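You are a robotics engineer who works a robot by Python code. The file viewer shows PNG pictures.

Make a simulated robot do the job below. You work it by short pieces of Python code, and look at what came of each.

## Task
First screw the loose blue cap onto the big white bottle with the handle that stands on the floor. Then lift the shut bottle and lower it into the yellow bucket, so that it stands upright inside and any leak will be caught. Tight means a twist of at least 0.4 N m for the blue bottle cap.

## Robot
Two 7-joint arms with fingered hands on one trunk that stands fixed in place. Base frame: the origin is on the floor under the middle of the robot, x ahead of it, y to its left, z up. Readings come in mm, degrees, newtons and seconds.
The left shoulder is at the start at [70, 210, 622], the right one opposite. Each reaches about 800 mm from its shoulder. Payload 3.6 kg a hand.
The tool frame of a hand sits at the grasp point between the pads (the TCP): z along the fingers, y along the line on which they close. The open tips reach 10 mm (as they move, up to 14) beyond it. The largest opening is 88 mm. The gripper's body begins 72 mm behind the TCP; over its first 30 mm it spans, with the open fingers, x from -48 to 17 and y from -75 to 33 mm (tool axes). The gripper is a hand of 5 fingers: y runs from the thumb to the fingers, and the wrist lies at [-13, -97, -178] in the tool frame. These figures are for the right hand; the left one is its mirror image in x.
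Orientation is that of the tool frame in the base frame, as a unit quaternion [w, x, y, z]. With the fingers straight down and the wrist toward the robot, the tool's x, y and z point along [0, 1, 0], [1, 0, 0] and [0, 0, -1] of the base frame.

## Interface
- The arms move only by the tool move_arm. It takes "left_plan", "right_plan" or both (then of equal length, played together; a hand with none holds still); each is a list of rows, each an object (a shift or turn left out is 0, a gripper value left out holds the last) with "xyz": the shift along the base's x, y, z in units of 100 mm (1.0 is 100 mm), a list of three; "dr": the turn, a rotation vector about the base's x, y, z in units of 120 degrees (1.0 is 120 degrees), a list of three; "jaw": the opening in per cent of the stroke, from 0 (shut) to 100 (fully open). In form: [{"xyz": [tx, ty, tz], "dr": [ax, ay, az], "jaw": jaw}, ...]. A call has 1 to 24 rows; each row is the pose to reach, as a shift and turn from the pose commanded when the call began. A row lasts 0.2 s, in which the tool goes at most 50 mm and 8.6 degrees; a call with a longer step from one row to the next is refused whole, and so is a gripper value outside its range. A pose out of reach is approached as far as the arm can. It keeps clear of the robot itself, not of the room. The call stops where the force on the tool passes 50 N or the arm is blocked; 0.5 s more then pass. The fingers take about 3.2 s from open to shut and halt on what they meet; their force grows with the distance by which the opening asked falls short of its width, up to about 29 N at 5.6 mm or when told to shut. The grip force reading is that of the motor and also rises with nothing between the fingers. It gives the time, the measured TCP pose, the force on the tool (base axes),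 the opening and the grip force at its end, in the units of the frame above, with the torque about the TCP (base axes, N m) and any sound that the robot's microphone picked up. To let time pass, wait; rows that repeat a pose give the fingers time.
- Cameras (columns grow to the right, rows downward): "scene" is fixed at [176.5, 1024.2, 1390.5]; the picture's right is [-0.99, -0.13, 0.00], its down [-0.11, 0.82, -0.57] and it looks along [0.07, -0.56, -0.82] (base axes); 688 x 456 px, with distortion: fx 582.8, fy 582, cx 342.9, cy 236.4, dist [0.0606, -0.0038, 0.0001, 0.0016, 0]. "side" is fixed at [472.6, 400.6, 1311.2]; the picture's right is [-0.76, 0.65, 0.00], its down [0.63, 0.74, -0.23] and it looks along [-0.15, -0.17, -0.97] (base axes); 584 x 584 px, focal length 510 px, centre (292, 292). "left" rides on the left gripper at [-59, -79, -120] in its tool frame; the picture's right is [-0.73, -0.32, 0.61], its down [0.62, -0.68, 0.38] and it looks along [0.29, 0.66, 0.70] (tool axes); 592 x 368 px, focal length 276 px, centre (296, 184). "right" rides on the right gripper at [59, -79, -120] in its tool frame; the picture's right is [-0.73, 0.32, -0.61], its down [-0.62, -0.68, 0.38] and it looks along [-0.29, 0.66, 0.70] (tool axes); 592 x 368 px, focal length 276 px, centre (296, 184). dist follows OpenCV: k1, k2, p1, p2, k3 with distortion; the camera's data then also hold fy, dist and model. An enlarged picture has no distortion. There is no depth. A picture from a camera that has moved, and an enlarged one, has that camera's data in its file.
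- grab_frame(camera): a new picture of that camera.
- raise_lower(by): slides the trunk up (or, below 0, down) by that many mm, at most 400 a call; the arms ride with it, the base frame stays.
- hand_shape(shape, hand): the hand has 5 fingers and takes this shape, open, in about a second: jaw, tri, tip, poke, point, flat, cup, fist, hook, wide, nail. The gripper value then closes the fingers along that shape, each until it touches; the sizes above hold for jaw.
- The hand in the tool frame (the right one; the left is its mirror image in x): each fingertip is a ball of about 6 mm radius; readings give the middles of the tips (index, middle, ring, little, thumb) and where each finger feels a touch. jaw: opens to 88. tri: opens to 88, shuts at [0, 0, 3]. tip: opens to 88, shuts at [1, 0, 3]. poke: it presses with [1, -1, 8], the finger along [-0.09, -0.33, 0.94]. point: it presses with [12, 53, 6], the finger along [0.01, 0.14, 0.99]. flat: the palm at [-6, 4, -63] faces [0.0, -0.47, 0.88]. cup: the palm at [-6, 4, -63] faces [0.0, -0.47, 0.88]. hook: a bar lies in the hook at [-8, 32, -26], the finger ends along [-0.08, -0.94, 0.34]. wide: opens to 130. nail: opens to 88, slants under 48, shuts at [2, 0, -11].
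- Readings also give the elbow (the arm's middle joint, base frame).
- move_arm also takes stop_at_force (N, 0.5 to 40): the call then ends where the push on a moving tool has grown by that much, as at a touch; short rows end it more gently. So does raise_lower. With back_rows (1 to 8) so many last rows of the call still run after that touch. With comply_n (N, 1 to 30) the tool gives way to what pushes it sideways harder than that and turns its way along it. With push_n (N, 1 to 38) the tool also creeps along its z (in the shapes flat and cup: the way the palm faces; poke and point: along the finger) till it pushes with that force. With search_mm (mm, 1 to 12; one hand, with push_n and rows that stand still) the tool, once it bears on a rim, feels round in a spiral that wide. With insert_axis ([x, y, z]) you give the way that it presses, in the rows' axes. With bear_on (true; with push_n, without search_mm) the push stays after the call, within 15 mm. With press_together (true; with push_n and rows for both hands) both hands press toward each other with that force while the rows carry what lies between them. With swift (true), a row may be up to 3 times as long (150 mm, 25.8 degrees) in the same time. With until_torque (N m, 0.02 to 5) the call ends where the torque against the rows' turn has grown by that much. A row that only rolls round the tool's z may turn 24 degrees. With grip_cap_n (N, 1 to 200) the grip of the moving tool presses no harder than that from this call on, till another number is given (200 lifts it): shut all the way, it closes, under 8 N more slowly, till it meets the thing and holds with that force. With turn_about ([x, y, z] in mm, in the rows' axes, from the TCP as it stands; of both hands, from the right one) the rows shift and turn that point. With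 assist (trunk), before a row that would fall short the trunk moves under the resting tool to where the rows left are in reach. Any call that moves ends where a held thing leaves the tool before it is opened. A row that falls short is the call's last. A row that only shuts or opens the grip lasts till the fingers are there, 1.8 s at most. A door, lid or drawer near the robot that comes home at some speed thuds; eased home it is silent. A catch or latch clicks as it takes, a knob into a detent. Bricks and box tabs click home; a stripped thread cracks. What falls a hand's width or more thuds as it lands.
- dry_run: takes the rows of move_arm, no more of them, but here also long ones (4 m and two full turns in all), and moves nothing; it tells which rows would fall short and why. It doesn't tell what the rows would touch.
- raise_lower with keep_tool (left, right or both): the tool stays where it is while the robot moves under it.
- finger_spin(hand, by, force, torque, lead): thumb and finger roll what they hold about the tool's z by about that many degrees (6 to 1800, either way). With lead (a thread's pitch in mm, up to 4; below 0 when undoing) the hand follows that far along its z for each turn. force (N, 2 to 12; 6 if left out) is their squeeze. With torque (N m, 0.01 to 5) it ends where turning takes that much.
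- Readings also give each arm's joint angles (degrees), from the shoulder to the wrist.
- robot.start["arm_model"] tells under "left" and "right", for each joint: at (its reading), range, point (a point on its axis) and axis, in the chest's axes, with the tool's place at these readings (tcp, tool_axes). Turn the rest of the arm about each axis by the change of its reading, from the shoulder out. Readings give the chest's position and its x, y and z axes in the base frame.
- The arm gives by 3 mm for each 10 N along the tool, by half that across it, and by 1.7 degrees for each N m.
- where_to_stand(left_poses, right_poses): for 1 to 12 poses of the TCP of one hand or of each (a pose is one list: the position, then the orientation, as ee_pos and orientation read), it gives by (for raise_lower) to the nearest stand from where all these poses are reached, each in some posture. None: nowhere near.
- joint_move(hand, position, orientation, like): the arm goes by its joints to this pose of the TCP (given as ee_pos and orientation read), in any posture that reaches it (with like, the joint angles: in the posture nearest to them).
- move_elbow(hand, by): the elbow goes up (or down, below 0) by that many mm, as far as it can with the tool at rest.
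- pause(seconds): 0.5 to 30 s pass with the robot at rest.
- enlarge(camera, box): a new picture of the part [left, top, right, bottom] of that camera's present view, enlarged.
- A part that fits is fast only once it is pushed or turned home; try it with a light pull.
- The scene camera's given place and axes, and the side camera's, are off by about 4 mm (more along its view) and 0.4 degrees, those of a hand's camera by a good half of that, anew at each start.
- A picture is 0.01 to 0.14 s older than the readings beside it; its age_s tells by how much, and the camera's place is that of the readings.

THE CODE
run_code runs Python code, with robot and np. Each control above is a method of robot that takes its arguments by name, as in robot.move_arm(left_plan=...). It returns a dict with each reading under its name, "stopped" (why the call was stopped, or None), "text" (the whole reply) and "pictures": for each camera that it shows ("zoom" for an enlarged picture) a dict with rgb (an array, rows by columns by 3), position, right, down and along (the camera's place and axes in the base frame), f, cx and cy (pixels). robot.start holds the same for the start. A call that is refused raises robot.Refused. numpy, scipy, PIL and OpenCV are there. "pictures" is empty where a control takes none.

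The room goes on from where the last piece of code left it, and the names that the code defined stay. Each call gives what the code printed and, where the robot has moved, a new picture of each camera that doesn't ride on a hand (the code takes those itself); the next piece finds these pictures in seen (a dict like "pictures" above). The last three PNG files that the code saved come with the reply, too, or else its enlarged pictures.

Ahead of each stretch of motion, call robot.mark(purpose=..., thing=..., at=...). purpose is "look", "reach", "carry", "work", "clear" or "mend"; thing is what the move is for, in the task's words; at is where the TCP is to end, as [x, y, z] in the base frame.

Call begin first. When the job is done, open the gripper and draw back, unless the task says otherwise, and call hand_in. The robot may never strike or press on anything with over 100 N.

Request:
begin()

```text
The code runs in /workdir/runs/start0.
time_s: 0.0
left_ee_pos: [362.5, 427.5, 465.9]
left_orientation: [0.0, 0.708, 0.706, -0.001]
left_contact_force: [-0.5, 0.2, -0.1]
left_ft_torque: [-0.02, -0.02, 0.01]
left_opening: 87.7
left_grasp_force: 0.1
left_shape: jaw
left_fingertips: [[-5.2, 49.8, 2.3], [8.8, 49.4, 3.1], [22.5, 49.5, 0.9], [36.7, 48.2, -16.2], [-0.2, -49.9, 1.2]]
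left_joint angles: [2.6, 146.4, -43.3, 130.8, 50.4, 4.2, 77.0]
left_elbow: [78.4, 397.5, 868.2]
right_ee_pos: [516.5, 33.0, 565.1]
right_orientation: [0.0, 0.707, 0.707, -0.002]
right_contact_force: [-0.2, 0.4, -0.3]
right_ft_torque: [-0.01, -0.01, 0.0]
right_opening: 87.6
right_grasp_force: 0.1
right_shape: jaw
right_fingertips: [[5.0, 49.5, 2.2], [-8.7, 50.0, 2.6], [-23.0, 50.3, -0.3], [-36.4, 47.5, -16.1], [0.8, -49.9, 0.9]]
right_joint angles: [116.4, 15.4, -98.2, 98.7, -102.0, 80.8, -95.0]
right_elbow: [342.1, -264.7, 753.8]
trunk travel left (down, up): [-158.0, 782.0]
chest position: [1.2, 0.4, 621.5]
chest axes: [[1.0, -0.0004, -0.0021], [0.0004, 1.0, -0.0013], [0.0021, 0.0013, 1.0]]
at 0 s; pictures: scene, side
```

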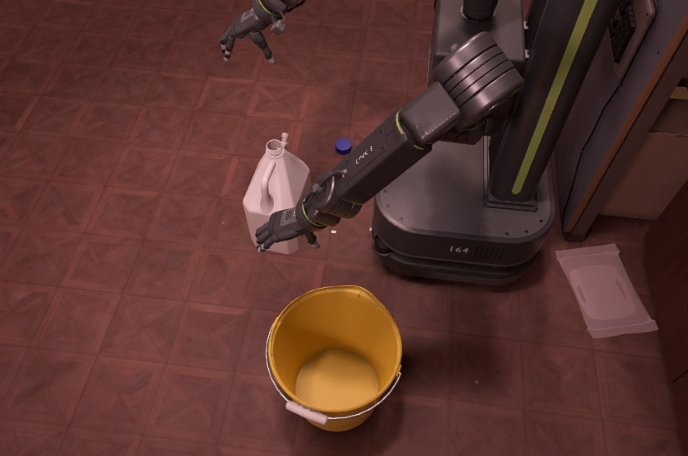

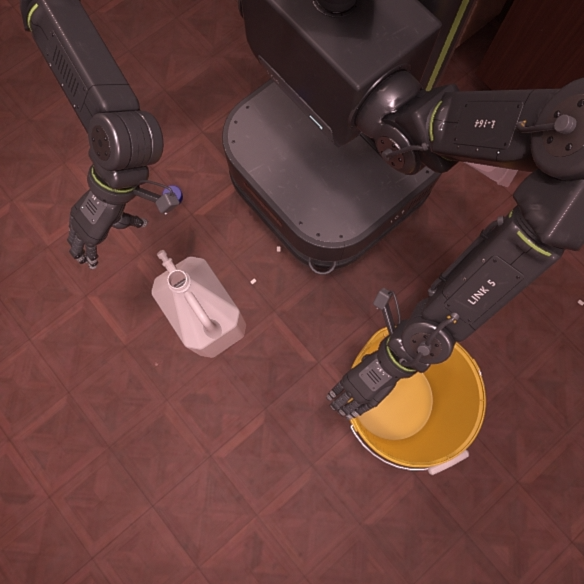

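```python
import json
print(robot.start.keys())
print(json.dumps(robot.start['arm_model'], default=str)[:3000])
for k,v in robot.start['pictures'].items():
    print(k,{a:b for a,b in v.items() if a!='rgb'})
from PIL import Image
z1=robot.enlarge(camera='scene',box=[225,115,375,265])
z2=robot.enlarge(camera='side',box=[120,230,270,380])
z3=robot.enlarge(camera='scene',box=[250,270,420,440])
print(z1['text'])
for i,z in enumerate([z1,z2,z3]):
    p=z['pictures']['zoom']; print({a:b for a,b in p.items() if a!='rgb'}, p['rgb'].shape)
```

```text
dict_keys(['stopped', 'text', 'time_s', 'left_ee_pos', 'left_orientation', 'left_contact_force', 'left_ft_torque', 'left_opening', 'left_grasp_force', 'left_shape', 'left_fingertips', 'left_joint angles', 'left_elbow', 'right_ee_pos', 'right_orientation', 'right_contact_force', 'right_ft_torque', 'right_opening', 'right_grasp_force', 'right_shape', 'right_fingertips', 'right_joint angles', 'right_elbow', 'trunk travel left (down, up)', 'chest position', 'chest axes', 'pictures', 'arm_model'])
{"left": {"at": [2.6, 146.4, -43.28, 130.81, 50.42, 4.16, 77.02], "range": [[-66.0, 170.0], [-23.0, 147.0], [-147.0, 147.0], [2.0, 144.0], [-164.0, 164.0], [-81.0, 81.0], [-172.0, 172.0]], "point": [[68.7, 141.6, 0.5], [68.7, 209.5, 0.6], [65.0, 260.3, 77.2], [78.2, 395.6, 246.0], [146.5, 425.3, 182.8], [263.3, 439.5, 23.6], [296.6, 439.5, -20.3]], "axis": [[0.0, -1.0, -0.0013], [0.9989, -0.0001, 0.0475], [0.0395, -0.5524, -0.8327], [-0.6656, 0.6069, -0.4342], [-0.5899, -0.0715, 0.8043], [-0.7764, -0.2233, -0.5893], [-0.6044, -0.0009, 0.7967]], "slides": [false, false, false, false, false, false, false], "tcp": [360.8, 427.1, -154.0], "tool_axes": [[0.0006, 1.0, 0.0015], [1.0, -0.0006, 0.0033], [0.0033, 0.0015, -1.0]]}, "right": {"at": [116.37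, 15.38, -98.17, 98.68, -102.0, 80.84, -94.96], "range": [[-66.0, 170.0], [-23.0, 147.0], [-147.0, 147.0], [2.0, 144.0], [-164.0, 164.0], [-81.0, 81.0], [-172.0, 172.0]], "point": [[68.7, -143.1, 0.1], [68.7, -211.1, 0.0], [148.1, -235.5, 39.6], [342.1, -264.8, 131.6], [383.6, -176.6, 137.1], [416.2, 18.2, 122.5], [449.4, 18.2, 78.6]], "axis": [[0.0, -1.0, -0.0013], [0.4461, 0.0011, -0.895], [0.863, -0.2657, 0.4298], [-0.4078, 0.1359, 0.9029], [0.1646, 0.9836, -0.0737], [-0.7937, 0.0877, -0.6019], [0.6043, 0.001, -0.7967]], "slides": [false, false, false, false, false, false, false], "tcp": [513.6, 31.0, -55.0], "tool_axes": [[0.0004, 1.0, 0.0015], [1.0, -0.0004, 0.0031], [0.0031, 0.0015, -1.0]]}}
scene {'position': array([ 176.5, 1024.2, 1390.5]), 'right': array([-0.9914, -0.1306,  0.    ]), 'down': array([-0.1076,  0.8174, -0.566 ]), 'along': array([ 0.0739, -0.5611, -0.8244]), 'f': 582.8, 'cx': 342.9, 'cy': 236.4, 'fy': 582.0, 'dist': array([ 0.0606, -0.0038,  0.0001,  0.0016,  0.    ]), 'model': 'radial', 'age_s': 0.095}
right {'position': array([436.6,  91.1, 686.9]), 'right': array([ 0.3219, -0.7255,  0.6084]), 'down': array([-0.682 , -0.6233, -0.3825]), 'along': array([ 0.6567, -0.2919, -0.6954]), 'f': 275.6, 'cx': 296.0, 'cy': 184.0, 'age_s': 0.046}
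left {'position': array([283.6, 367.2, 586.7]), 'right': array([-0.3235, -0.7265, -0.6063]), 'down': array([-0.6815,  0.6234, -0.3834]), 'along': array([ 0.6565,  0.2891, -0.6967]), 'f': 275.6, 'cx': 296.0, 'cy': 184.0, 'age_s': 0.041}
side {'position': array([ 472.6,  400.6, 1311.2]), 'right': array([-0.7599,  0.65  ,  0.    ]), 'down': array([ 0.6325,  0.7395, -0.2303]), 'along': array([-0.1497, -0.175 , -0.9731]), 'f': 509.9, 'cx': 292.0, 'cy': 292.0, 'age_s': 0.091}
3.02 times; it has an f, cx and cy of its own
{'position': array([ 176.5, 1024.2, 1390.5]), 'right': array([-0.9914, -0.1306,  0.    ]), 'down': array([-0.1076,  0.8174, -0.566 ]), 'along': array([ 0.0739, -0.5611, -0.8244]), 'f': 1758.8, 'cx': 473.0, 'cy': 365.8, 'age_s': 0.095} (452, 688, 3)
{'position': array([ 472.6,  400.6, 1311.2]), 'right': array([-0.7599,  0.65  ,  0.    ]), 'down': array([ 0.6325,  0.7395, -0.2303]), 'along': array([-0.1497, -0.175 , -0.9731]), 'f': 1985.2, 'cx': 669.7, 'cy': 241.4, 'age_s': 0.091} (584, 584, 3)
{'position': array([ 176.5, 1024.2, 1390.5]), 'right': array([-0.9914, -0.1306,  0.    ]), 'down': array([-0.1076,  0.8174, -0.566 ]), 'along': array([ 0.0739, -0.5611, -0.8244]), 'f': 1561.7, 'cx': 365.2, 'cy': -90.2, 'age_s': 0.095} (452, 688, 3)
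at 0 s; pictures: 002_zoom.png, 003_zoom.png, 004_zoom.png
```

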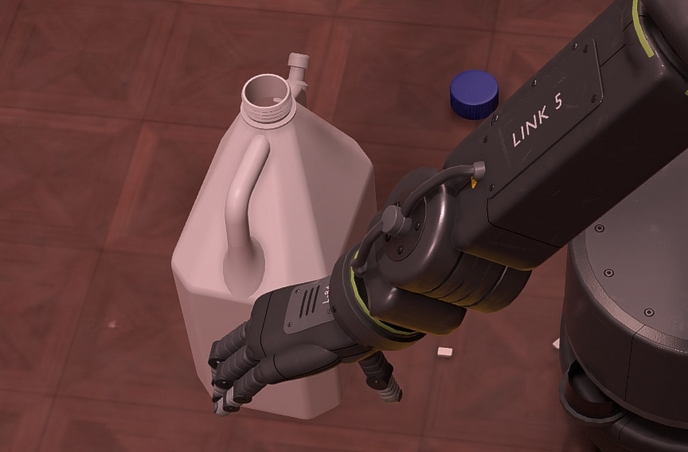

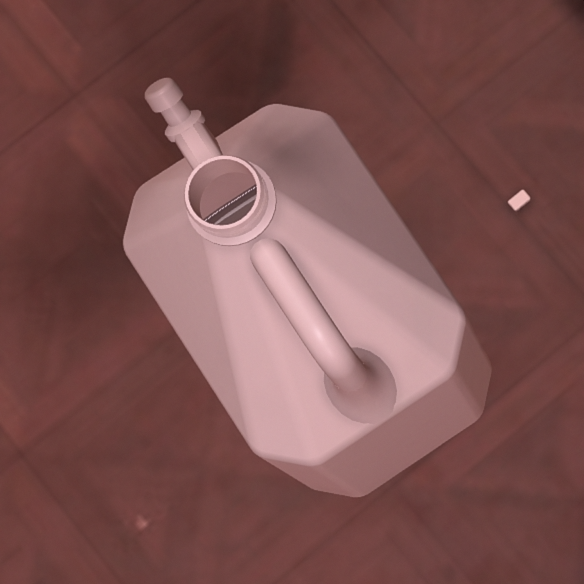

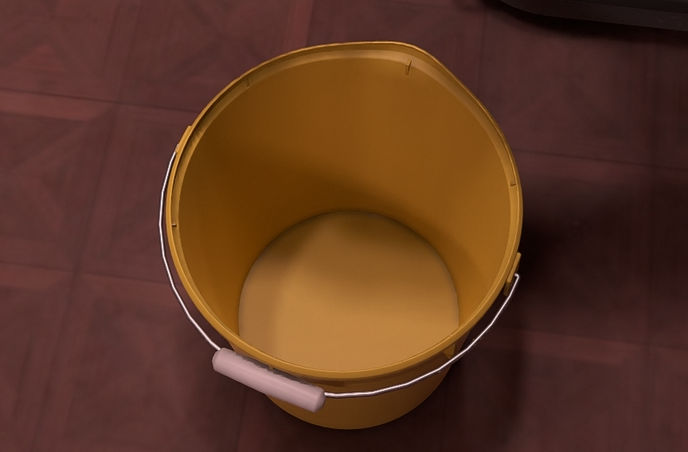

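```python
import cv2
P={}
P['sc_bottle']=z1['pictures']['zoom'];P['si_bottle']=z2['pictures']['zoom'];P['sc_bucket']=z3['pictures']['zoom']
def save(p,name,scale=1):
    im=Image.fromarray(p['rgb'].astype(np.uint8))
    if scale!=1: im=im.resize((int(im.width*scale),int(im.height*scale)),Image.LANCZOS)
    im.save(name)
P['r0']=robot.grab_frame(camera='right')['pictures']['right']
P['l0']=robot.grab_frame(camera='left')['pictures']['left']
save(P['r0'],'r0.png',2);save(P['l0'],'l0.png',2)
P['si_bucket']=robot.enlarge(camera='side',box=[330,310,500,480])['pictures']['zoom']
save(P['si_bucket'],'sib.png',1.5)
```

```text
at 0 s; pictures: r0.png, l0.png, sib.png
```

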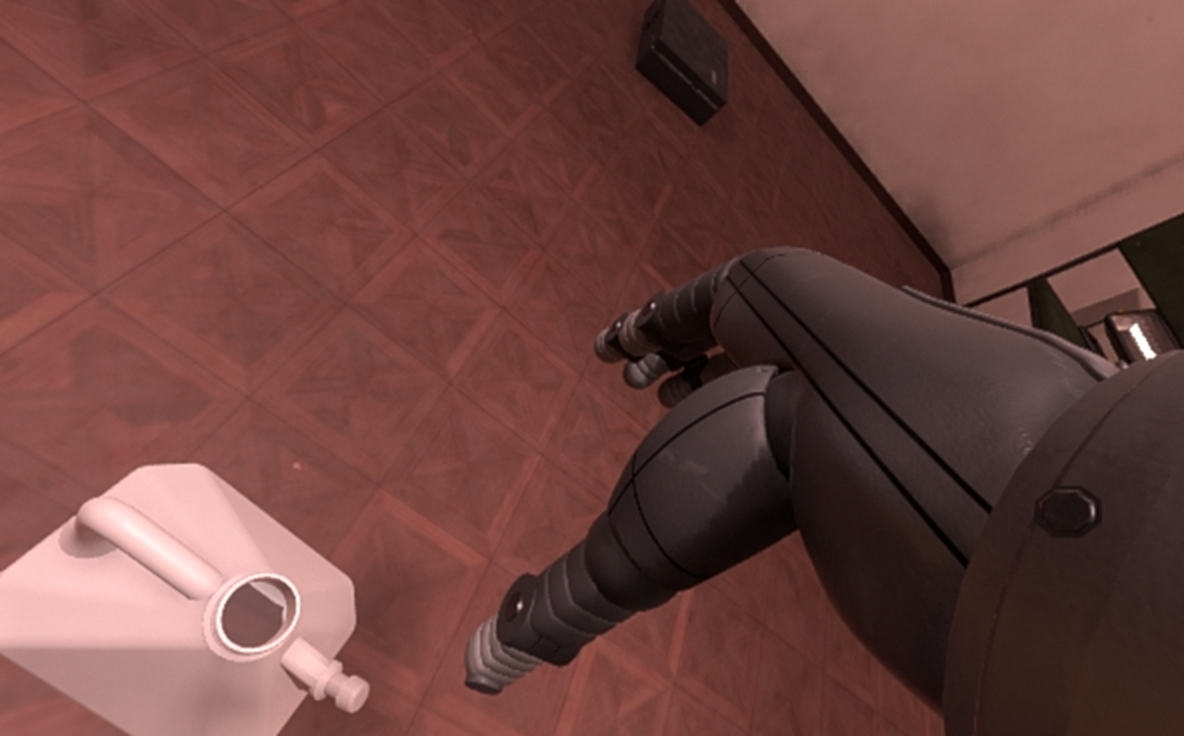

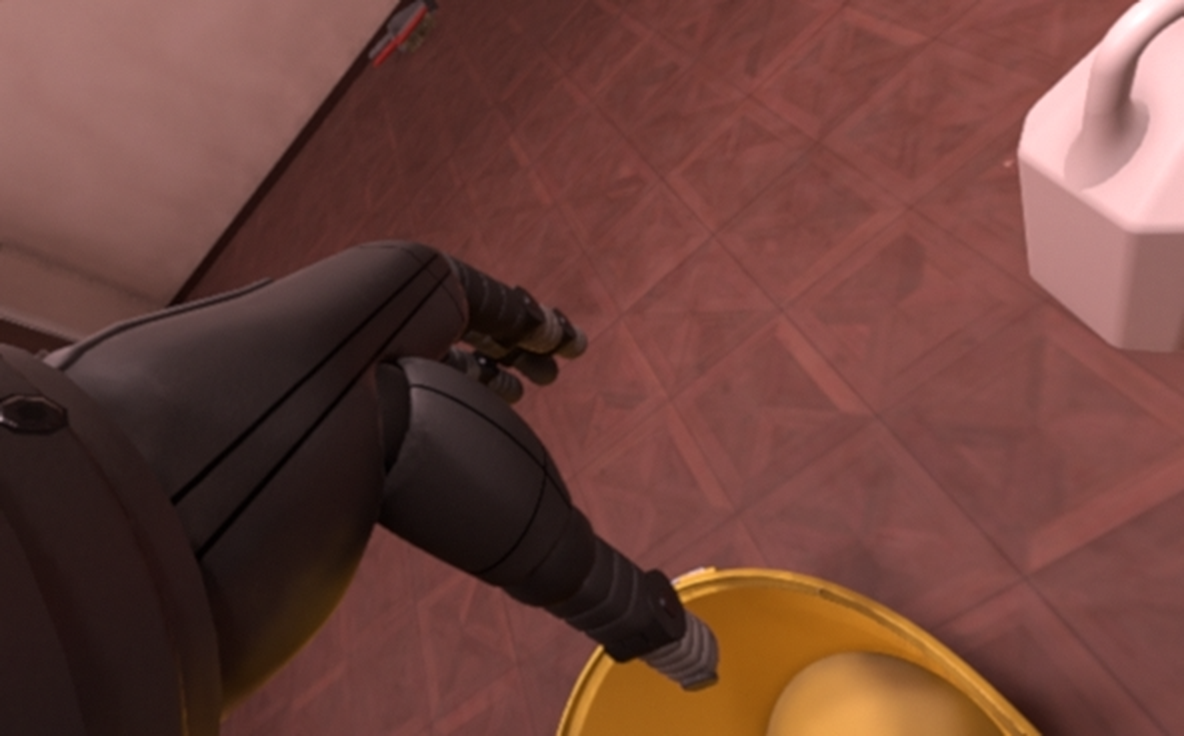

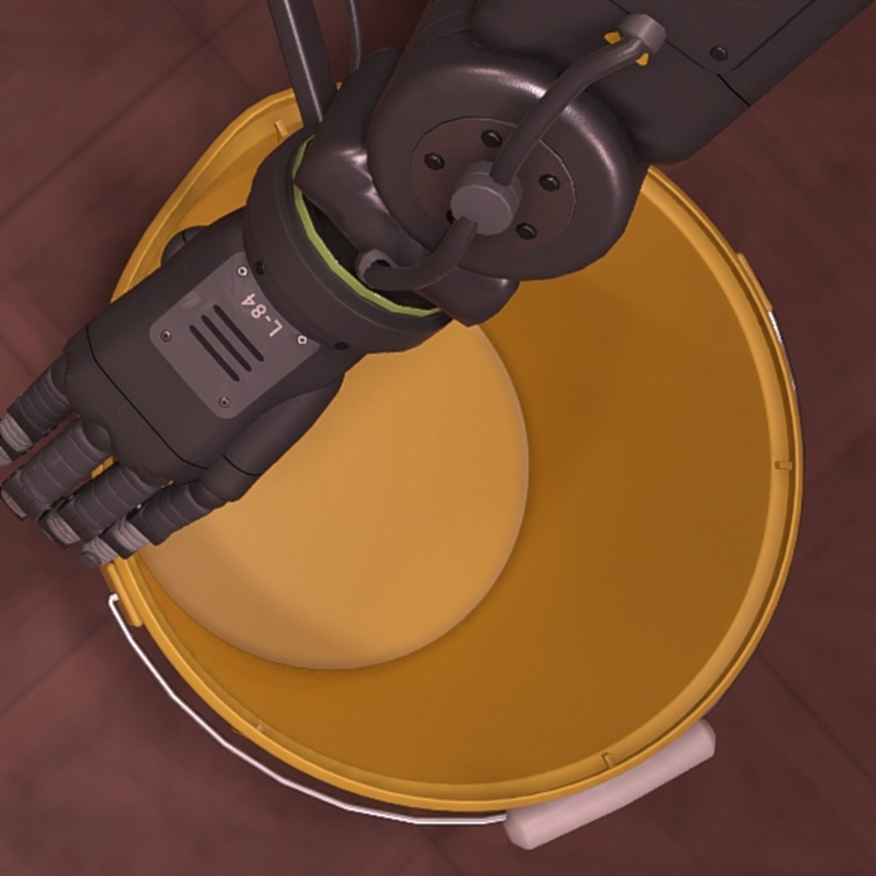

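```python
def Z(cam,box): return robot.enlarge(camera=cam,box=box)['pictures']['zoom']
P['sc_neck']=Z('scene',[245,120,315,190])
P['si_neck']=Z('side',[140,240,220,320])
P['r_neck']=Z('right',[20,225,200,368])
P['sc_cap']=Z('scene',[313,120,373,175])
P['si_cap']=Z('side',[140,160,210,230])
for k in ['sc_neck','si_neck','r_neck','sc_cap','si_cap']:
    print(k,P[k]['rgb'].shape,P[k]['f'],P[k]['cx'],P[k]['cy'])
for k in ['sc_neck','si_neck','r_neck']: save(P[k],k+'.png',1.5)
```

```text
sc_neck (452, 688, 3) 3772.5 750.6 752.5
si_neck (584, 584, 3) 3722.2 1109.6 379.6
r_neck (368, 592, 3) 709.2 761.7 -105.5
sc_cap (452, 688, 3) 4805.5 343.2 958.6
si_cap (584, 584, 3) 4253.9 1268.1 1101.3
at 0 s; pictures: sc_neck.png, si_neck.png, r_neck.png
```

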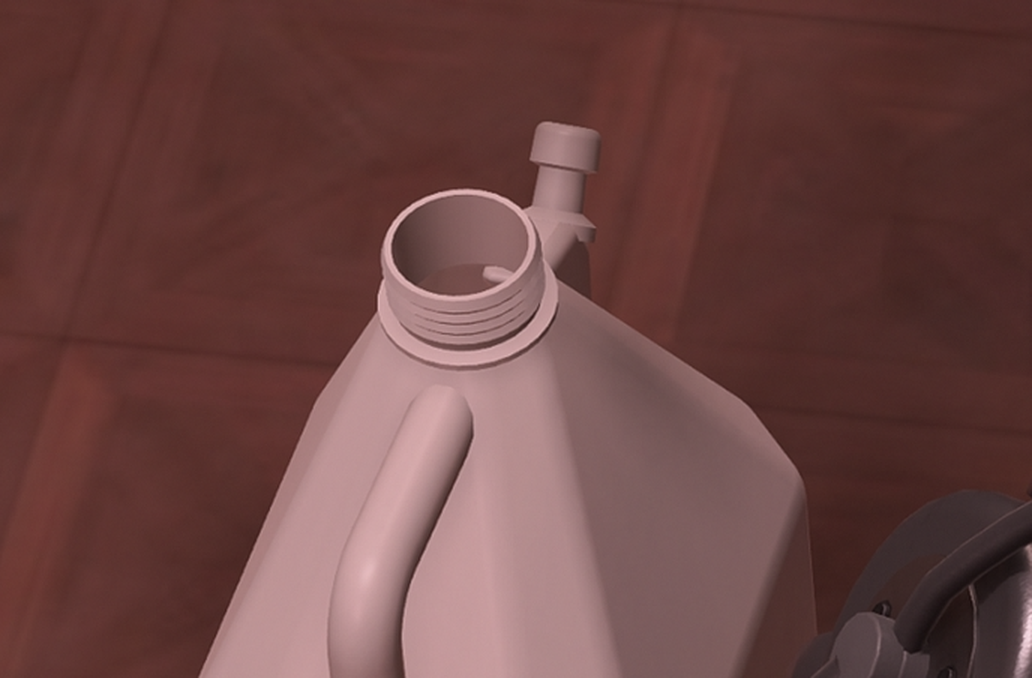

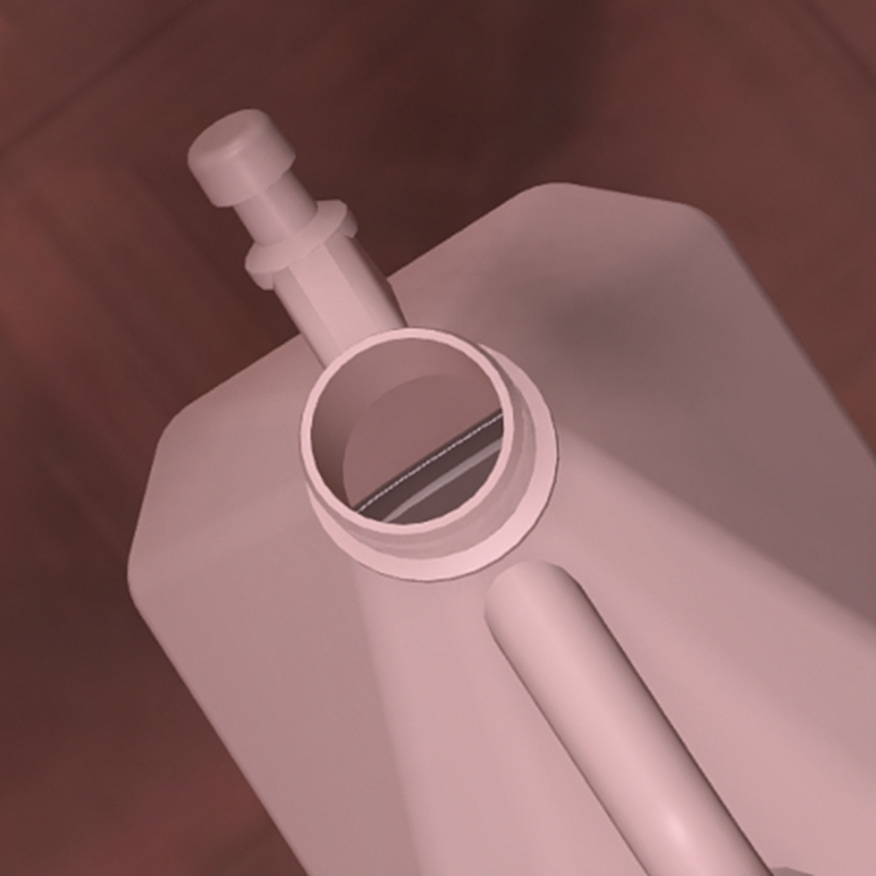

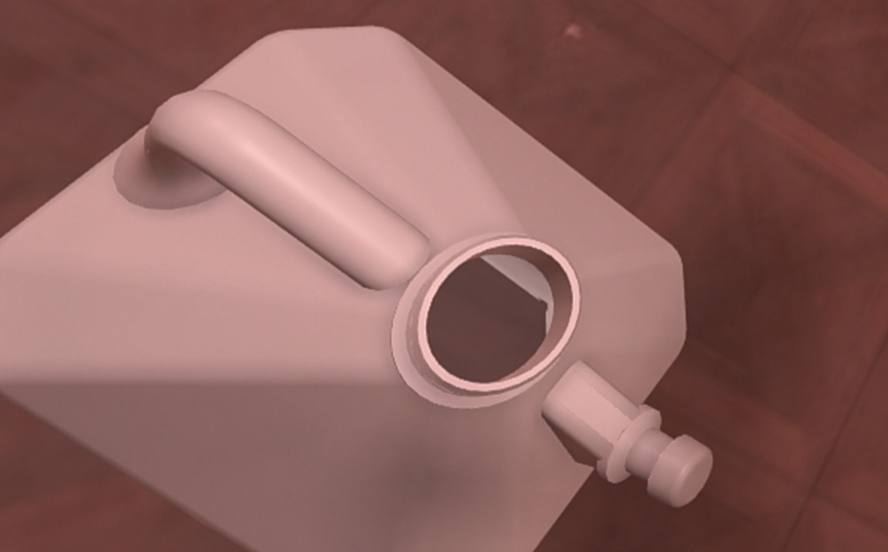

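```python
for k in ['sc_cap','si_cap']: save(P[k],k+'.png',1.5)
```

```text
at 0 s; pictures: sc_cap.png, si_cap.png
```

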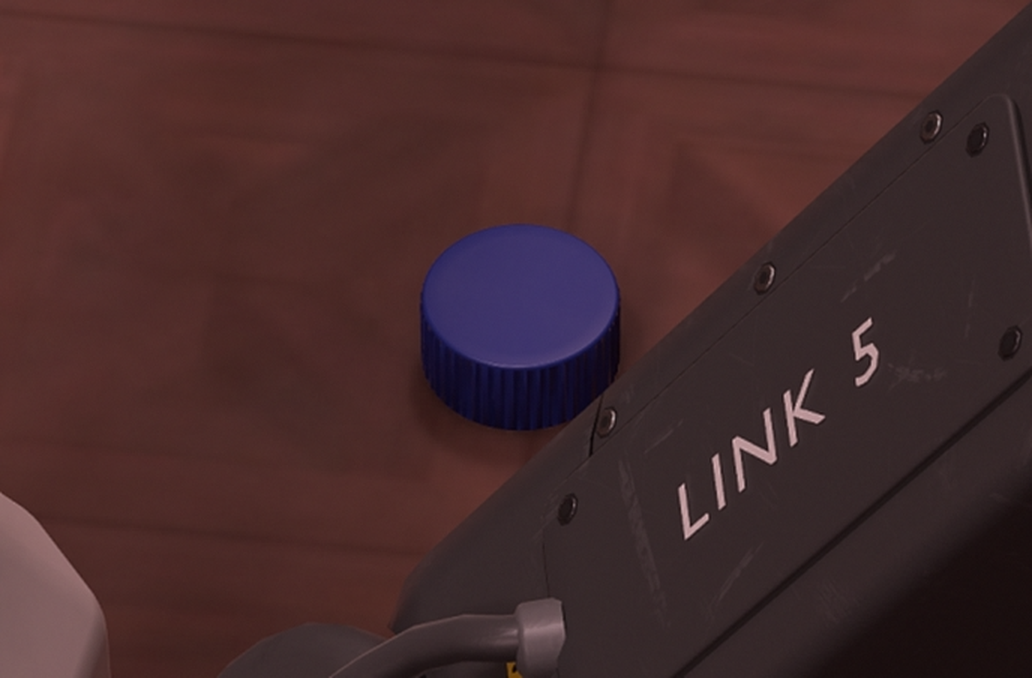

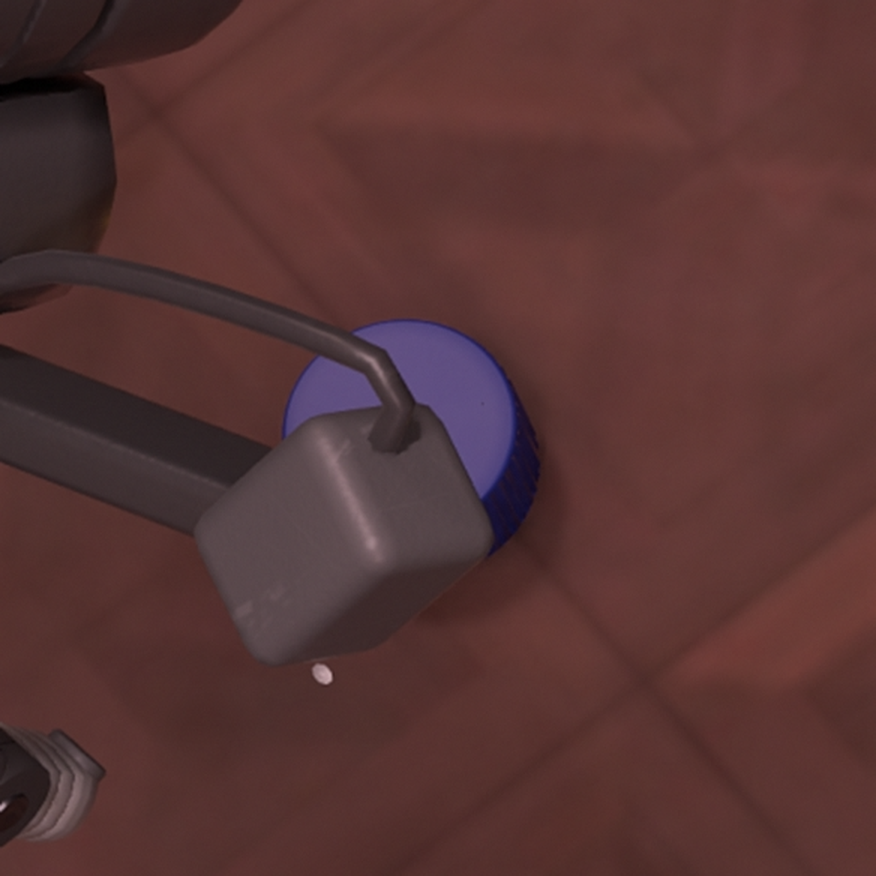

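```python
from scipy.spatial.transform import Rotation as R
from scipy.optimize import least_squares
np.set_printoptions(precision=2,suppress=True,linewidth=160)
def ray(p,u,v,s=1):
    u=u/s;v=v/s
    d=np.array(p['along'])+np.array(p['right'])*(u-p['cx'])/p['f']+np.array(p['down'])*(v-p['cy'])/p.get('fy',p['f'])
    return np.array(p['position'],float),d/np.linalg.norm(d)
def proj(p,X,s=1):
    d=np.atleast_2d(X)-np.array(p['position'])
    z=d@np.array(p['along'])
    return np.stack([(d@np.array(p['right'])/z*p['f']+p['cx'])*s,(d@np.array(p['down'])/z*p.get('fy',p['f'])+p['cy'])*s],-1)
def tri(*rs):
    A=np.zeros((3,3));b=np.zeros(3)
    for o,d in rs:
        M=np.eye(3)-np.outer(d,d);A+=M;b+=M@o
    X=np.linalg.solve(A,b)
    return X,np.array([np.linalg.norm(np.cross(X-o,d)) for o,d in rs])
def onz(r,z):
    o,d=r;return o+d*(z-o[2])/d[2]
a=ray(P['sc_neck'],462,245,1.5);b=ray(P['si_neck'],408,430,1.5);c=ray(P['r_neck'],499,315,1.5)
print('neck',tri(a,b,c),tri(a,b),tri(a,c),tri(b,c))
a=ray(P['sc_cap'],520,296,1.5);b=ray(P['si_cap'],400,427,1.5)
print('cap',tri(a,b),onz(a,22),onz(b,22))
X=tri(a,b)[0]
print('cap d',200/1.5/P['sc_cap']['f']*((X-P['sc_cap']['position'])@P['sc_cap']['along']))
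# floor specks
a=ray(P['sc_bottle'],112,324);b=ray(P['si_bottle'],141,523);c=ray(P['r_neck'],573,31,1.5);d=ray(P['l0'],1008,163,2)
print('speck',tri(a,b,c,d),[onz(r,0) for r in (a,b,c,d)])
a=ray(P['sc_bottle'],445,351);b=ray(P['si_bottle'],519,200)
print('crumb',tri(a,b))
# spout
a=ray(P['sc_neck'],567,132,1.5);b=ray(P['si_neck'],229,138,1.5);c=ray(P['r_neck'],692,479,1.5)
print('spout',tri(a,b,c))
```

```text
neck (array([478.63,  53.83, 328.81]), array([3.66, 1.71, 4.  ])) (array([476.43,  55.08, 330.11]), array([1.98, 1.98])) (array([479.02,  52.58, 328.25]), array([3.71, 3.71])) (array([480.37,  54.43, 329.02]), array([2.47, 2.47]))
cap (array([ 344.29, -244.25,   39.38]), array([2.31, 2.31])) [ 344.56 -262.25   22.  ] [ 344.59 -251.69   22.  ]
cap d 50.996756805614304
speck (array([657.06,  85.76,  14.66]), array([5.61, 1.53, 4.89, 4.83])) [array([656.51,  74.76,   0.  ]), array([658.24,  83.53,   0.  ]), array([665.55,  82.04,   0.  ]), array([669.72,  82.43,   0.  ])]
crumb (array([330.08,  79.78,  20.5 ]), array([2.54, 2.54]))
spout (array([470.24, -29.44, 286.37]), array([3.23, 1.94, 4.27]))
at 0 s; pictures: none, as the robot has not moved
```

```python
sc_tiles=[Z('scene',[x,y,x+230,y+152]) for x in (0,229,458) for y in (0,152,304)]
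si_tiles=[Z('side',[x,y,x+196,y+196]) for x in (0,194,388) for y in (0,194,388)]
r_tiles=[Z('right',[x,y,x+296,y+184]) for x in (0,200) for y in (0,184)]
l_tiles=[Z('left',[x,y,x+296,y+184]) for x in (96,296) for y in (0,184)]
res=2.0
xs=np.arange(-100,1400,res);ys=np.arange(-700,1100,res)
GX,GY=np.meshgrid(xs,ys)
G=np.stack([GX.ravel(),GY.ravel(),np.zeros(GX.size)],1)
def ortho(tiles):
    out=np.zeros(GX.shape+(3,),np.float32)
    for p in tiles:
        uv=proj(p,G).reshape(GX.shape+(2,)).astype(np.float32)-0.5
        zz=((G-p['position'])@p['along']).reshape(GX.shape)
        h,w=p['rgb'].shape[:2]
        m=(uv[...,0]>1)&(uv[...,0]<w-2)&(uv[...,1]>1)&(uv[...,1]<h-2)&(zz>0)
        im=cv2.GaussianBlur(p['rgb'].astype(np.float32),(0,0),0.7)
        o=cv2.remap(im,uv[...,0],uv[...,1],cv2.INTER_LINEAR)
        out[m]=o[m]
    return out
O={'scene':ortho(sc_tiles),'side':ortho(si_tiles),'right':ortho(r_tiles),'left':ortho(l_tiles)}
im=np.vstack([np.hstack([O['scene'],O['side']]),np.hstack([O['right'],O['left']])])
Image.fromarray(np.clip(im*1.6,0,255).astype(np.uint8)).save('ortho.png')
```

```text
at 0 s; pictures: ortho.png
```

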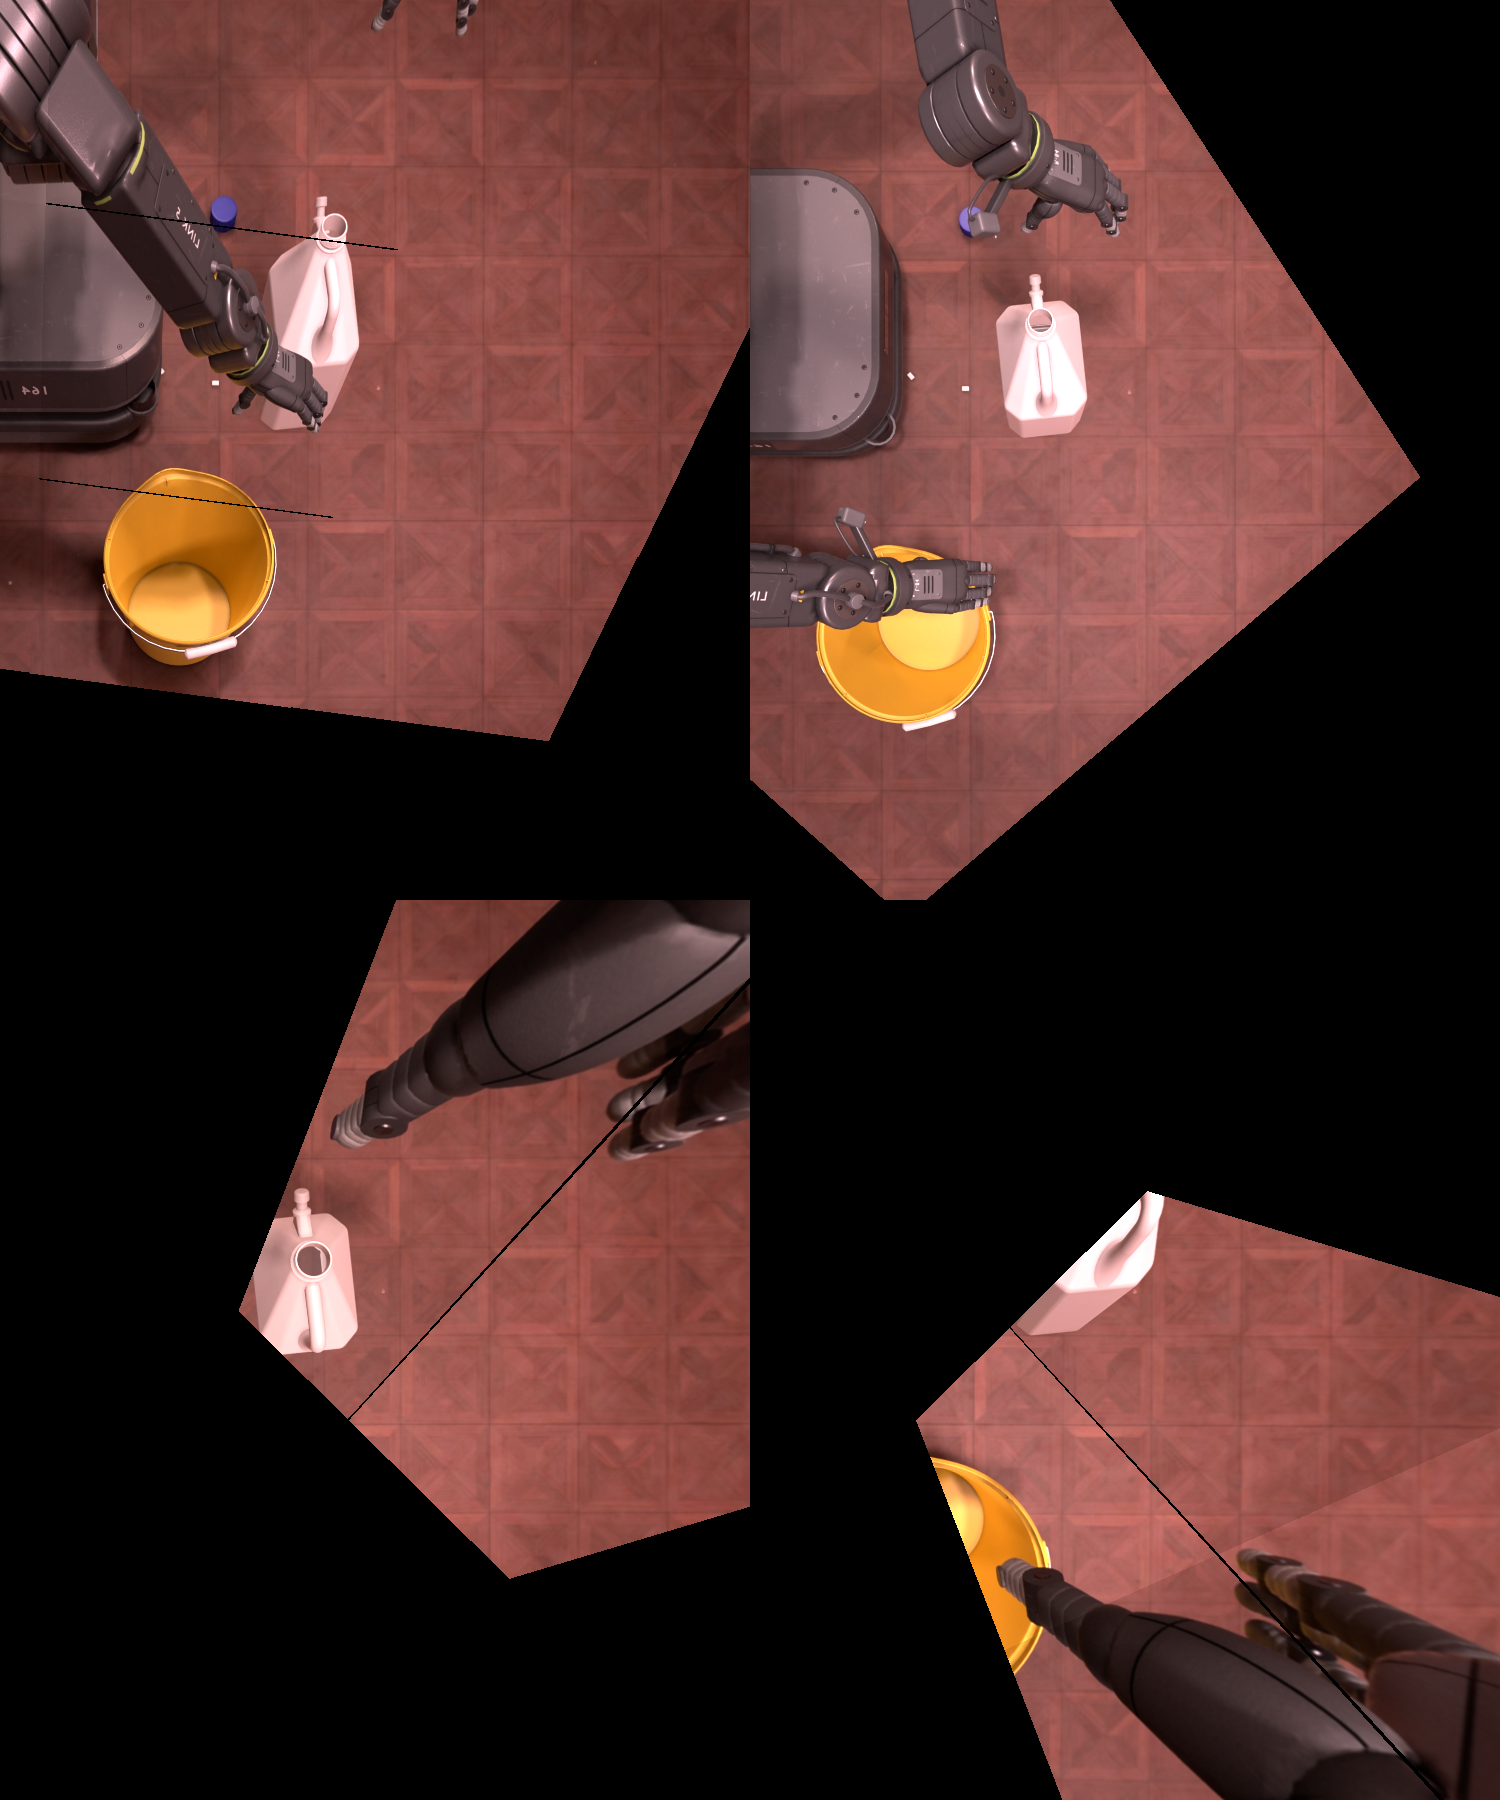

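```python
def prep(o):
    g=o.mean(2)
    r,gg,b=o[...,0],o[...,1],o[...,2]
    m=(r>40)&(r>1.5*gg)&(r<2.4*gg)&(b>0.75*gg)&(b<1.25*gg)
    m=cv2.erode(m.astype(np.uint8),np.ones((5,5)))>0
    lg=np.log(g+1)
    w=m.astype(np.float32)
    hp=cv2.GaussianBlur(lg*w,(0,0),1)/(cv2.GaussianBlur(w,(0,0),1)+1e-6)-cv2.GaussianBlur(lg*w,(0,0),8)/(cv2.GaussianBlur(w,(0,0),8)+1e-6)
    return (hp*w).astype(np.float32),m
HP={k:prep(v) for k,v in O.items()}
def match(A,B,hs=30,sr=16,step=40,thr=0.6):
    (a,ma),(b,mb)=A,B
    out=[]
    for i in range(hs+sr,a.shape[0]-hs-sr,step):
        for j in range(hs+sr,a.shape[1]-hs-sr,step):
            if ma[i-hs:i+hs+1,j-hs:j+hs+1].mean()<0.85 or mb[i-hs:i+hs+1,j-hs:j+hs+1].mean()<0.85: continue
            c=cv2.matchTemplate(b[i-hs-sr:i+hs+sr+1,j-hs-sr:j+hs+sr+1],a[i-hs:i+hs+1,j-hs:j+hs+1],cv2.TM_CCOEFF_NORMED)
            y,x=np.unravel_index(c.argmax(),c.shape)
            if c[y,x]<thr or min(x,y)==0 or max(x,y)==2*sr: continue
            dx=0.5*(c[y,x-1]-c[y,x+1])/(c[y,x-1]-2*c[y,x]+c[y,x+1]);dy=0.5*(c[y-1,x]-c[y+1,x])/(c[y-1,x]-2*c[y,x]+c[y+1,x])
            out.append([xs[j],ys[i],xs[j]+(x+dx-sr)*res,ys[i]+(y+dy-sr)*res,c[y,x]])
    return np.array(out)
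names=['scene','side','right','left']
M={}
for i in range(4):
    for j in range(i+1,4):
        m=match(HP[names[i]],HP[names[j]]);M[(i,j)]=m
        print(names[i],names[j],len(m),(m[:,2:4]-m[:,:2]).mean(0) if len(m) else None,(m[:,2:4]-m[:,:2]).std(0) if len(m) else None)
C0=[robot.start['pictures'][n] for n in names]
def corr_ray(i,x,o,d):
    return o+x[6*i:6*i+3],R.from_rotvec(np.radians(x[6*i+3:6*i+6])).apply(d)
ties=[[(0,ray(P['sc_neck'],462,245,1.5)),(1,ray(P['si_neck'],408,430,1.5)),(2,ray(P['r_neck'],499,315,1.5))],
[(0,ray(P['sc_neck'],567,132,1.5)),(1,ray(P['si_neck'],229,138,1.5)),(2,ray(P['r_neck'],692,479,1.5))]]
def resid(x,info=False):
    r=[]
    for (i,j),m in M.items():
        if not len(m): continue
        pts=[]
        for k,xy in ((i,m[:,:2]),(j,m[:,2:4])):
            o=C0[k]['position'];d=np.c_[xy,np.zeros(len(xy))]-o
            o,d=corr_ray(k,x,o,d)
            pts.append(o+d*((x[24]-o[2])/d[:,2:3]))
        e=(pts[0]-pts[1])[:,:2]
        if info: print(i,j,e.std(0))
        r.append(e.ravel()/0.7)
    for t in ties:
        X,e=tri(*[corr_ray(k,x,*rr) for k,rr in t]); r.append(e/0.5)
        if info: print(X,e)
    for i in range(4):
        s=1 if i<2 else 0.55
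        r.append(x[6*i:6*i+3]/(3*s));r.append(x[6*i+3:6*i+6]/(0.3*s))
    r.append([x[24]/0.5])
    return np.concatenate(r)
sol=least_squares(resid,np.zeros(25),loss='soft_l1',f_scale=2)
print(sol.x[:24].reshape(4,6),sol.x[24]);resid(sol.x,True);
```

```text
scene side 75 [2.48 8.74] [1.14 0.85]
scene right 64 [12.93  5.31] [2.12 1.21]
scene left 57 [14.62  9.43] [3.27 1.27]
side right 38 [ 8.79 -2.29] [0.76 0.6 ]
side left 50 [10.52  0.42] [2.42 1.27]
right left 46 [3.36 3.93] [1.23 1.55]
[[-0.78  2.18  5.34  0.29 -0.21  0.11]
 [ 2.43 -1.14 -1.61  0.02 -0.09  0.12]
 [-0.03 -1.37 -1.77  0.21  0.16  0.21]
 [-0.43  1.03 -2.27  0.04  0.17 -0.28]] 0.2557676354258358
0 1 [0.16 0.2 ]
0 2 [0.21 0.19]
0 3 [0.19 0.26]
1 2 [0.17 0.18]
1 3 [0.31 0.59]
2 3 [0.21 0.2 ]
[482.7   52.8  321.46] [0.05 0.28 0.3 ]
[474.53 -31.5  277.83] [0.6  0.4  0.35]
at 0 s; pictures: none, as the robot has not moved
```

```python
XC=sol.x[:24].reshape(4,6).copy()
def axes(p): return np.stack([p['right'],p['down'],p['along']],1)
CORR={}
for i,n in enumerate(names):
    A=axes(C0[i]); CORR[n]=(A.T@XC[i,:3], A.T@np.radians(XC[i,3:]))
def fix(p,n):
    q=dict(p);A=axes(p);t,w=CORR[n]
    q['position']=np.array(p['position'])+A@t
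    A2=A@R.from_rotvec(w).as_matrix()
    q['right'],q['down'],q['along']=A2.T
    q['raw']=p
    return q
cam={'sc':'scene','si':'side','r_':'right','r0':'right','l0':'left'}
Q={k:fix(v,cam[k[:2]]) for k,v in P.items()}
def ZF(c,box): return fix(Z(c,box),c)
a=ray(Q['sc_cap'],520,296,1.5);b=ray(Q['si_cap'],400,427,1.5)
capT=tri(a,b);print('cap',capT)
def circ(c,r,n=72):
    t=np.linspace(0,2*np.pi,n);return np.array(c)+np.stack([r*np.cos(t),r*np.sin(t),0*t],1)
def draw(p,curves,name,s=1.5,pts=()):
    im=np.array(Image.fromarray(p['rgb'].astype(np.uint8)).resize((int(p['rgb'].shape[1]*s),int(p['rgb'].shape[0]*s)),Image.LANCZOS))
    for c in curves:
        for u,v in proj(p,c,s): 
            if abs(u)<5000 and abs(v)<5000: cv2.circle(im,(int(u),int(v)),1,(0,255,0),-1)
    for X in pts:
        u,v=proj(p,X,s)[0]
        if abs(u)<5000 and abs(v)<5000: cv2.circle(im,(int(u),int(v)),3,(255,255,0),1)
    if name: Image.fromarray(im).save(name)
    return im
c=capT[0]
i1=draw(Q['sc_cap'],[circ(c,25.6),circ([c[0],c[1],0],25.6)],None)
n=np.array([482.7,52.8,321.5])
i2=draw(Q['sc_neck'],[circ(n,20.2),circ(n-[0,0,22],24)],None)
Image.fromarray(np.vstack([i1,i2])).save('a.png')
# bucket rim: circle fit
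def fitcirc(obs,x0):
    def f(x):
        return [np.linalg.norm(onz(r,x[2])[:2]-x[:2])-x[3] for r in obs]
    s=least_squares(f,x0);return s.x,np.abs(s.fun).max()
obs=[ray(Q['sc_bucket'],u,v) for u,v in [(168,205),(522,205),(250,70),(490,118),(340,381),(200,115),(480,325)]]+[ray(Q['si_bucket'],u,v,1.5) for u,v in [(802,470),(450,812),(700,205),(250,745),(700,712)]]
print('bucket rim',fitcirc(obs,[270,530,280,140]))
obs=[ray(Q['sc_bucket'],u,v) for u,v in [(239,310),(350,210),(458,310),(275,238),(425,238)]]+[ray(Q['si_bucket'],u,v,1.5) for u,v in [(529,460),(330,669),(480,326),(200,625),(470,607)]]
print('bucket floor',fitcirc(obs,[270,530,5,100]))
# body corners
print('sh corner far',tri(ray(Q['sc_bottle'],172,263),ray(Q['si_bottle'],253,452),ray(Q['r_neck'],385,28,1.5)))
print('sh corner far2',tri(ray(Q['sc_bottle'],192,290),ray(Q['si_bottle'],316,465),ray(Q['r_neck'],275,32,1.5),ray(Q['l0'],1020,155,2)))
print('sh corner near',tri(ray(Q['si_bottle'],452,374),ray(Q['l0'],1128,229,2)))
print('front near',tri(ray(Q['sc_neck'],802,480,1.5),ray(Q['si_neck'],705,210,1.5)))
print('front near2',tri(ray(Q['sc_neck'],745,402,1.5),ray(Q['si_neck'],548,183,1.5)))
print('front far',tri(ray(Q['r_neck'],680,252,1.5),ray(Q['si_neck'],128,582,1.5)))
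print('front far2',tri(ray(Q['r_neck'],685,340,1.5),ray(Q['si_neck'],168,422,1.5)))
print('bottom',[onz(ray(Q['si_bottle'],u,v),0) for u,v in [(361,497),(482,413),(491,368),(315,490)]])
```

```text
cap (array([ 350.96, -250.63,   24.01]), array([0.09, 0.09]))
bucket rim (array([262.67, 535.93, 256.11, 140.05]), np.float64(1.958808239853937))
bucket floor (array([262.73, 534.6 ,   5.59, 101.  ]), np.float64(0.9154203574164796))
sh corner far (array([563.21, 139.2 , 187.53]), array([0.78, 1.43, 0.92]))
sh corner far2 (array([540.91, 166.38, 187.26]), array([2.03, 0.57, 1.51, 0.27]))
sh corner near (array([450.33, 177.53, 191.27]), array([0.59, 0.59]))
front near (array([407.99,   9.67, 191.23]), array([0.17, 0.17]))
front near2 (array([429.  , -16.46, 191.28]), array([0.23, 0.23]))
front far (array([547.63,  -3.81, 194.14]), array([0.34, 0.34]))
front far2 (array([520.81, -24.69, 196.56]), array([0.26, 0.26]))
bottom [array([542.81, 163.78,   0.  ]), array([447.05, 172.27,   0.  ]), array([423.36, 152.71,   0.  ]), array([563.01, 140.54,   0.  ])]
at 0 s; pictures: a.png
```

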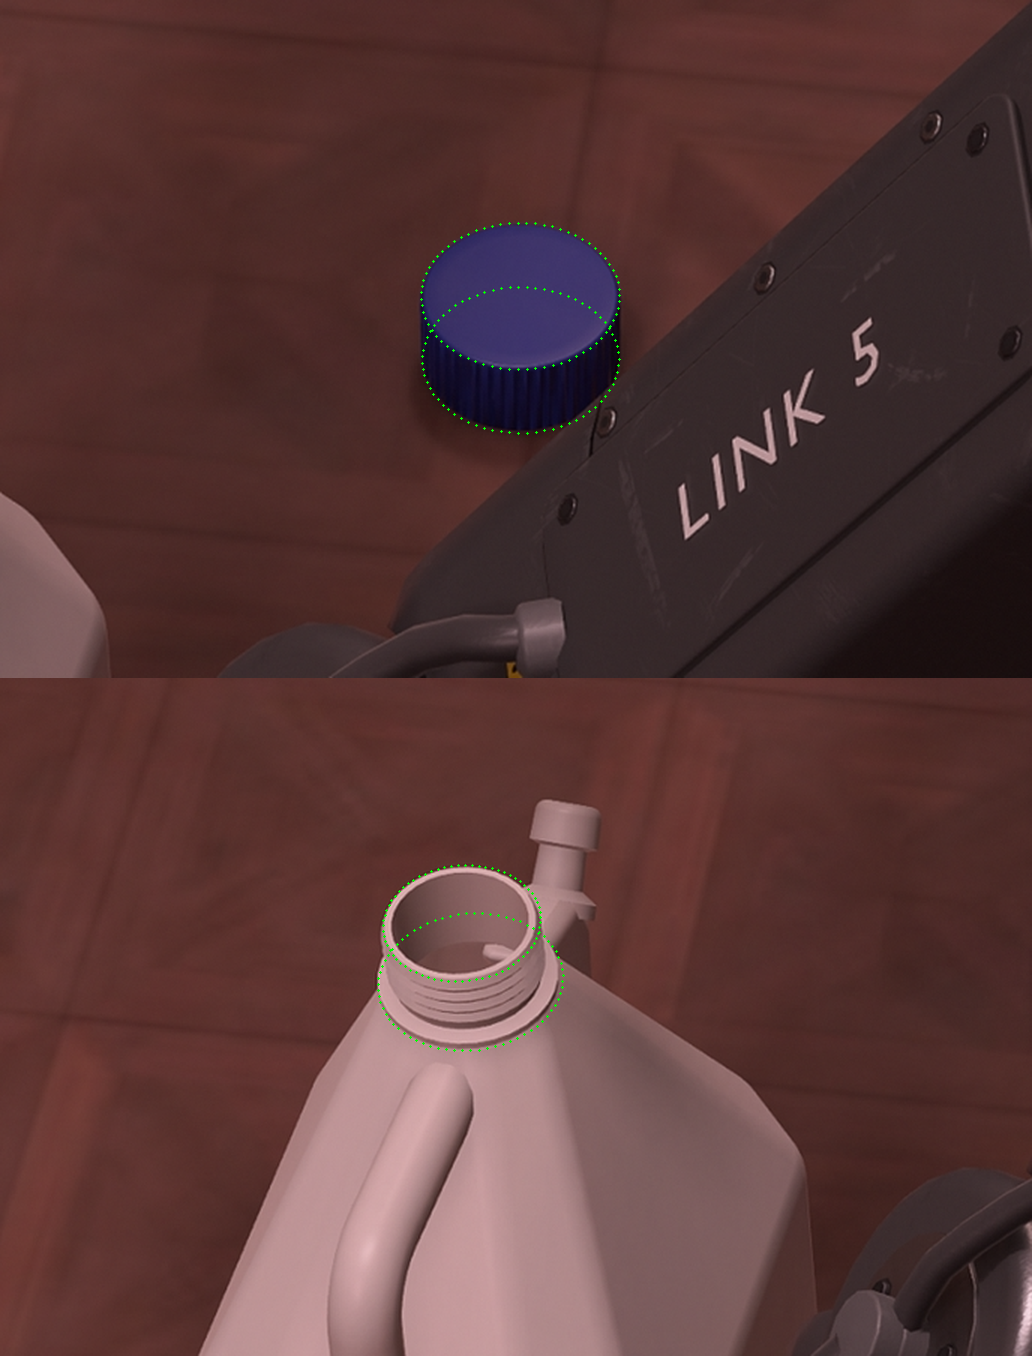

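```python
Q['l_b']=ZF('left',[440,0,592,190])
Q['sc_b2']=ZF('scene',[235,165,320,260])
Q['si_b2']=ZF('side',[170,285,250,365])
save(Q['l_b'],'a.png',2);save(Q['sc_b2'],'b.png',2);save(Q['si_b2'],'c.png',1.5)
```

```text
at 0 s; pictures: a.png, b.png, c.png
```

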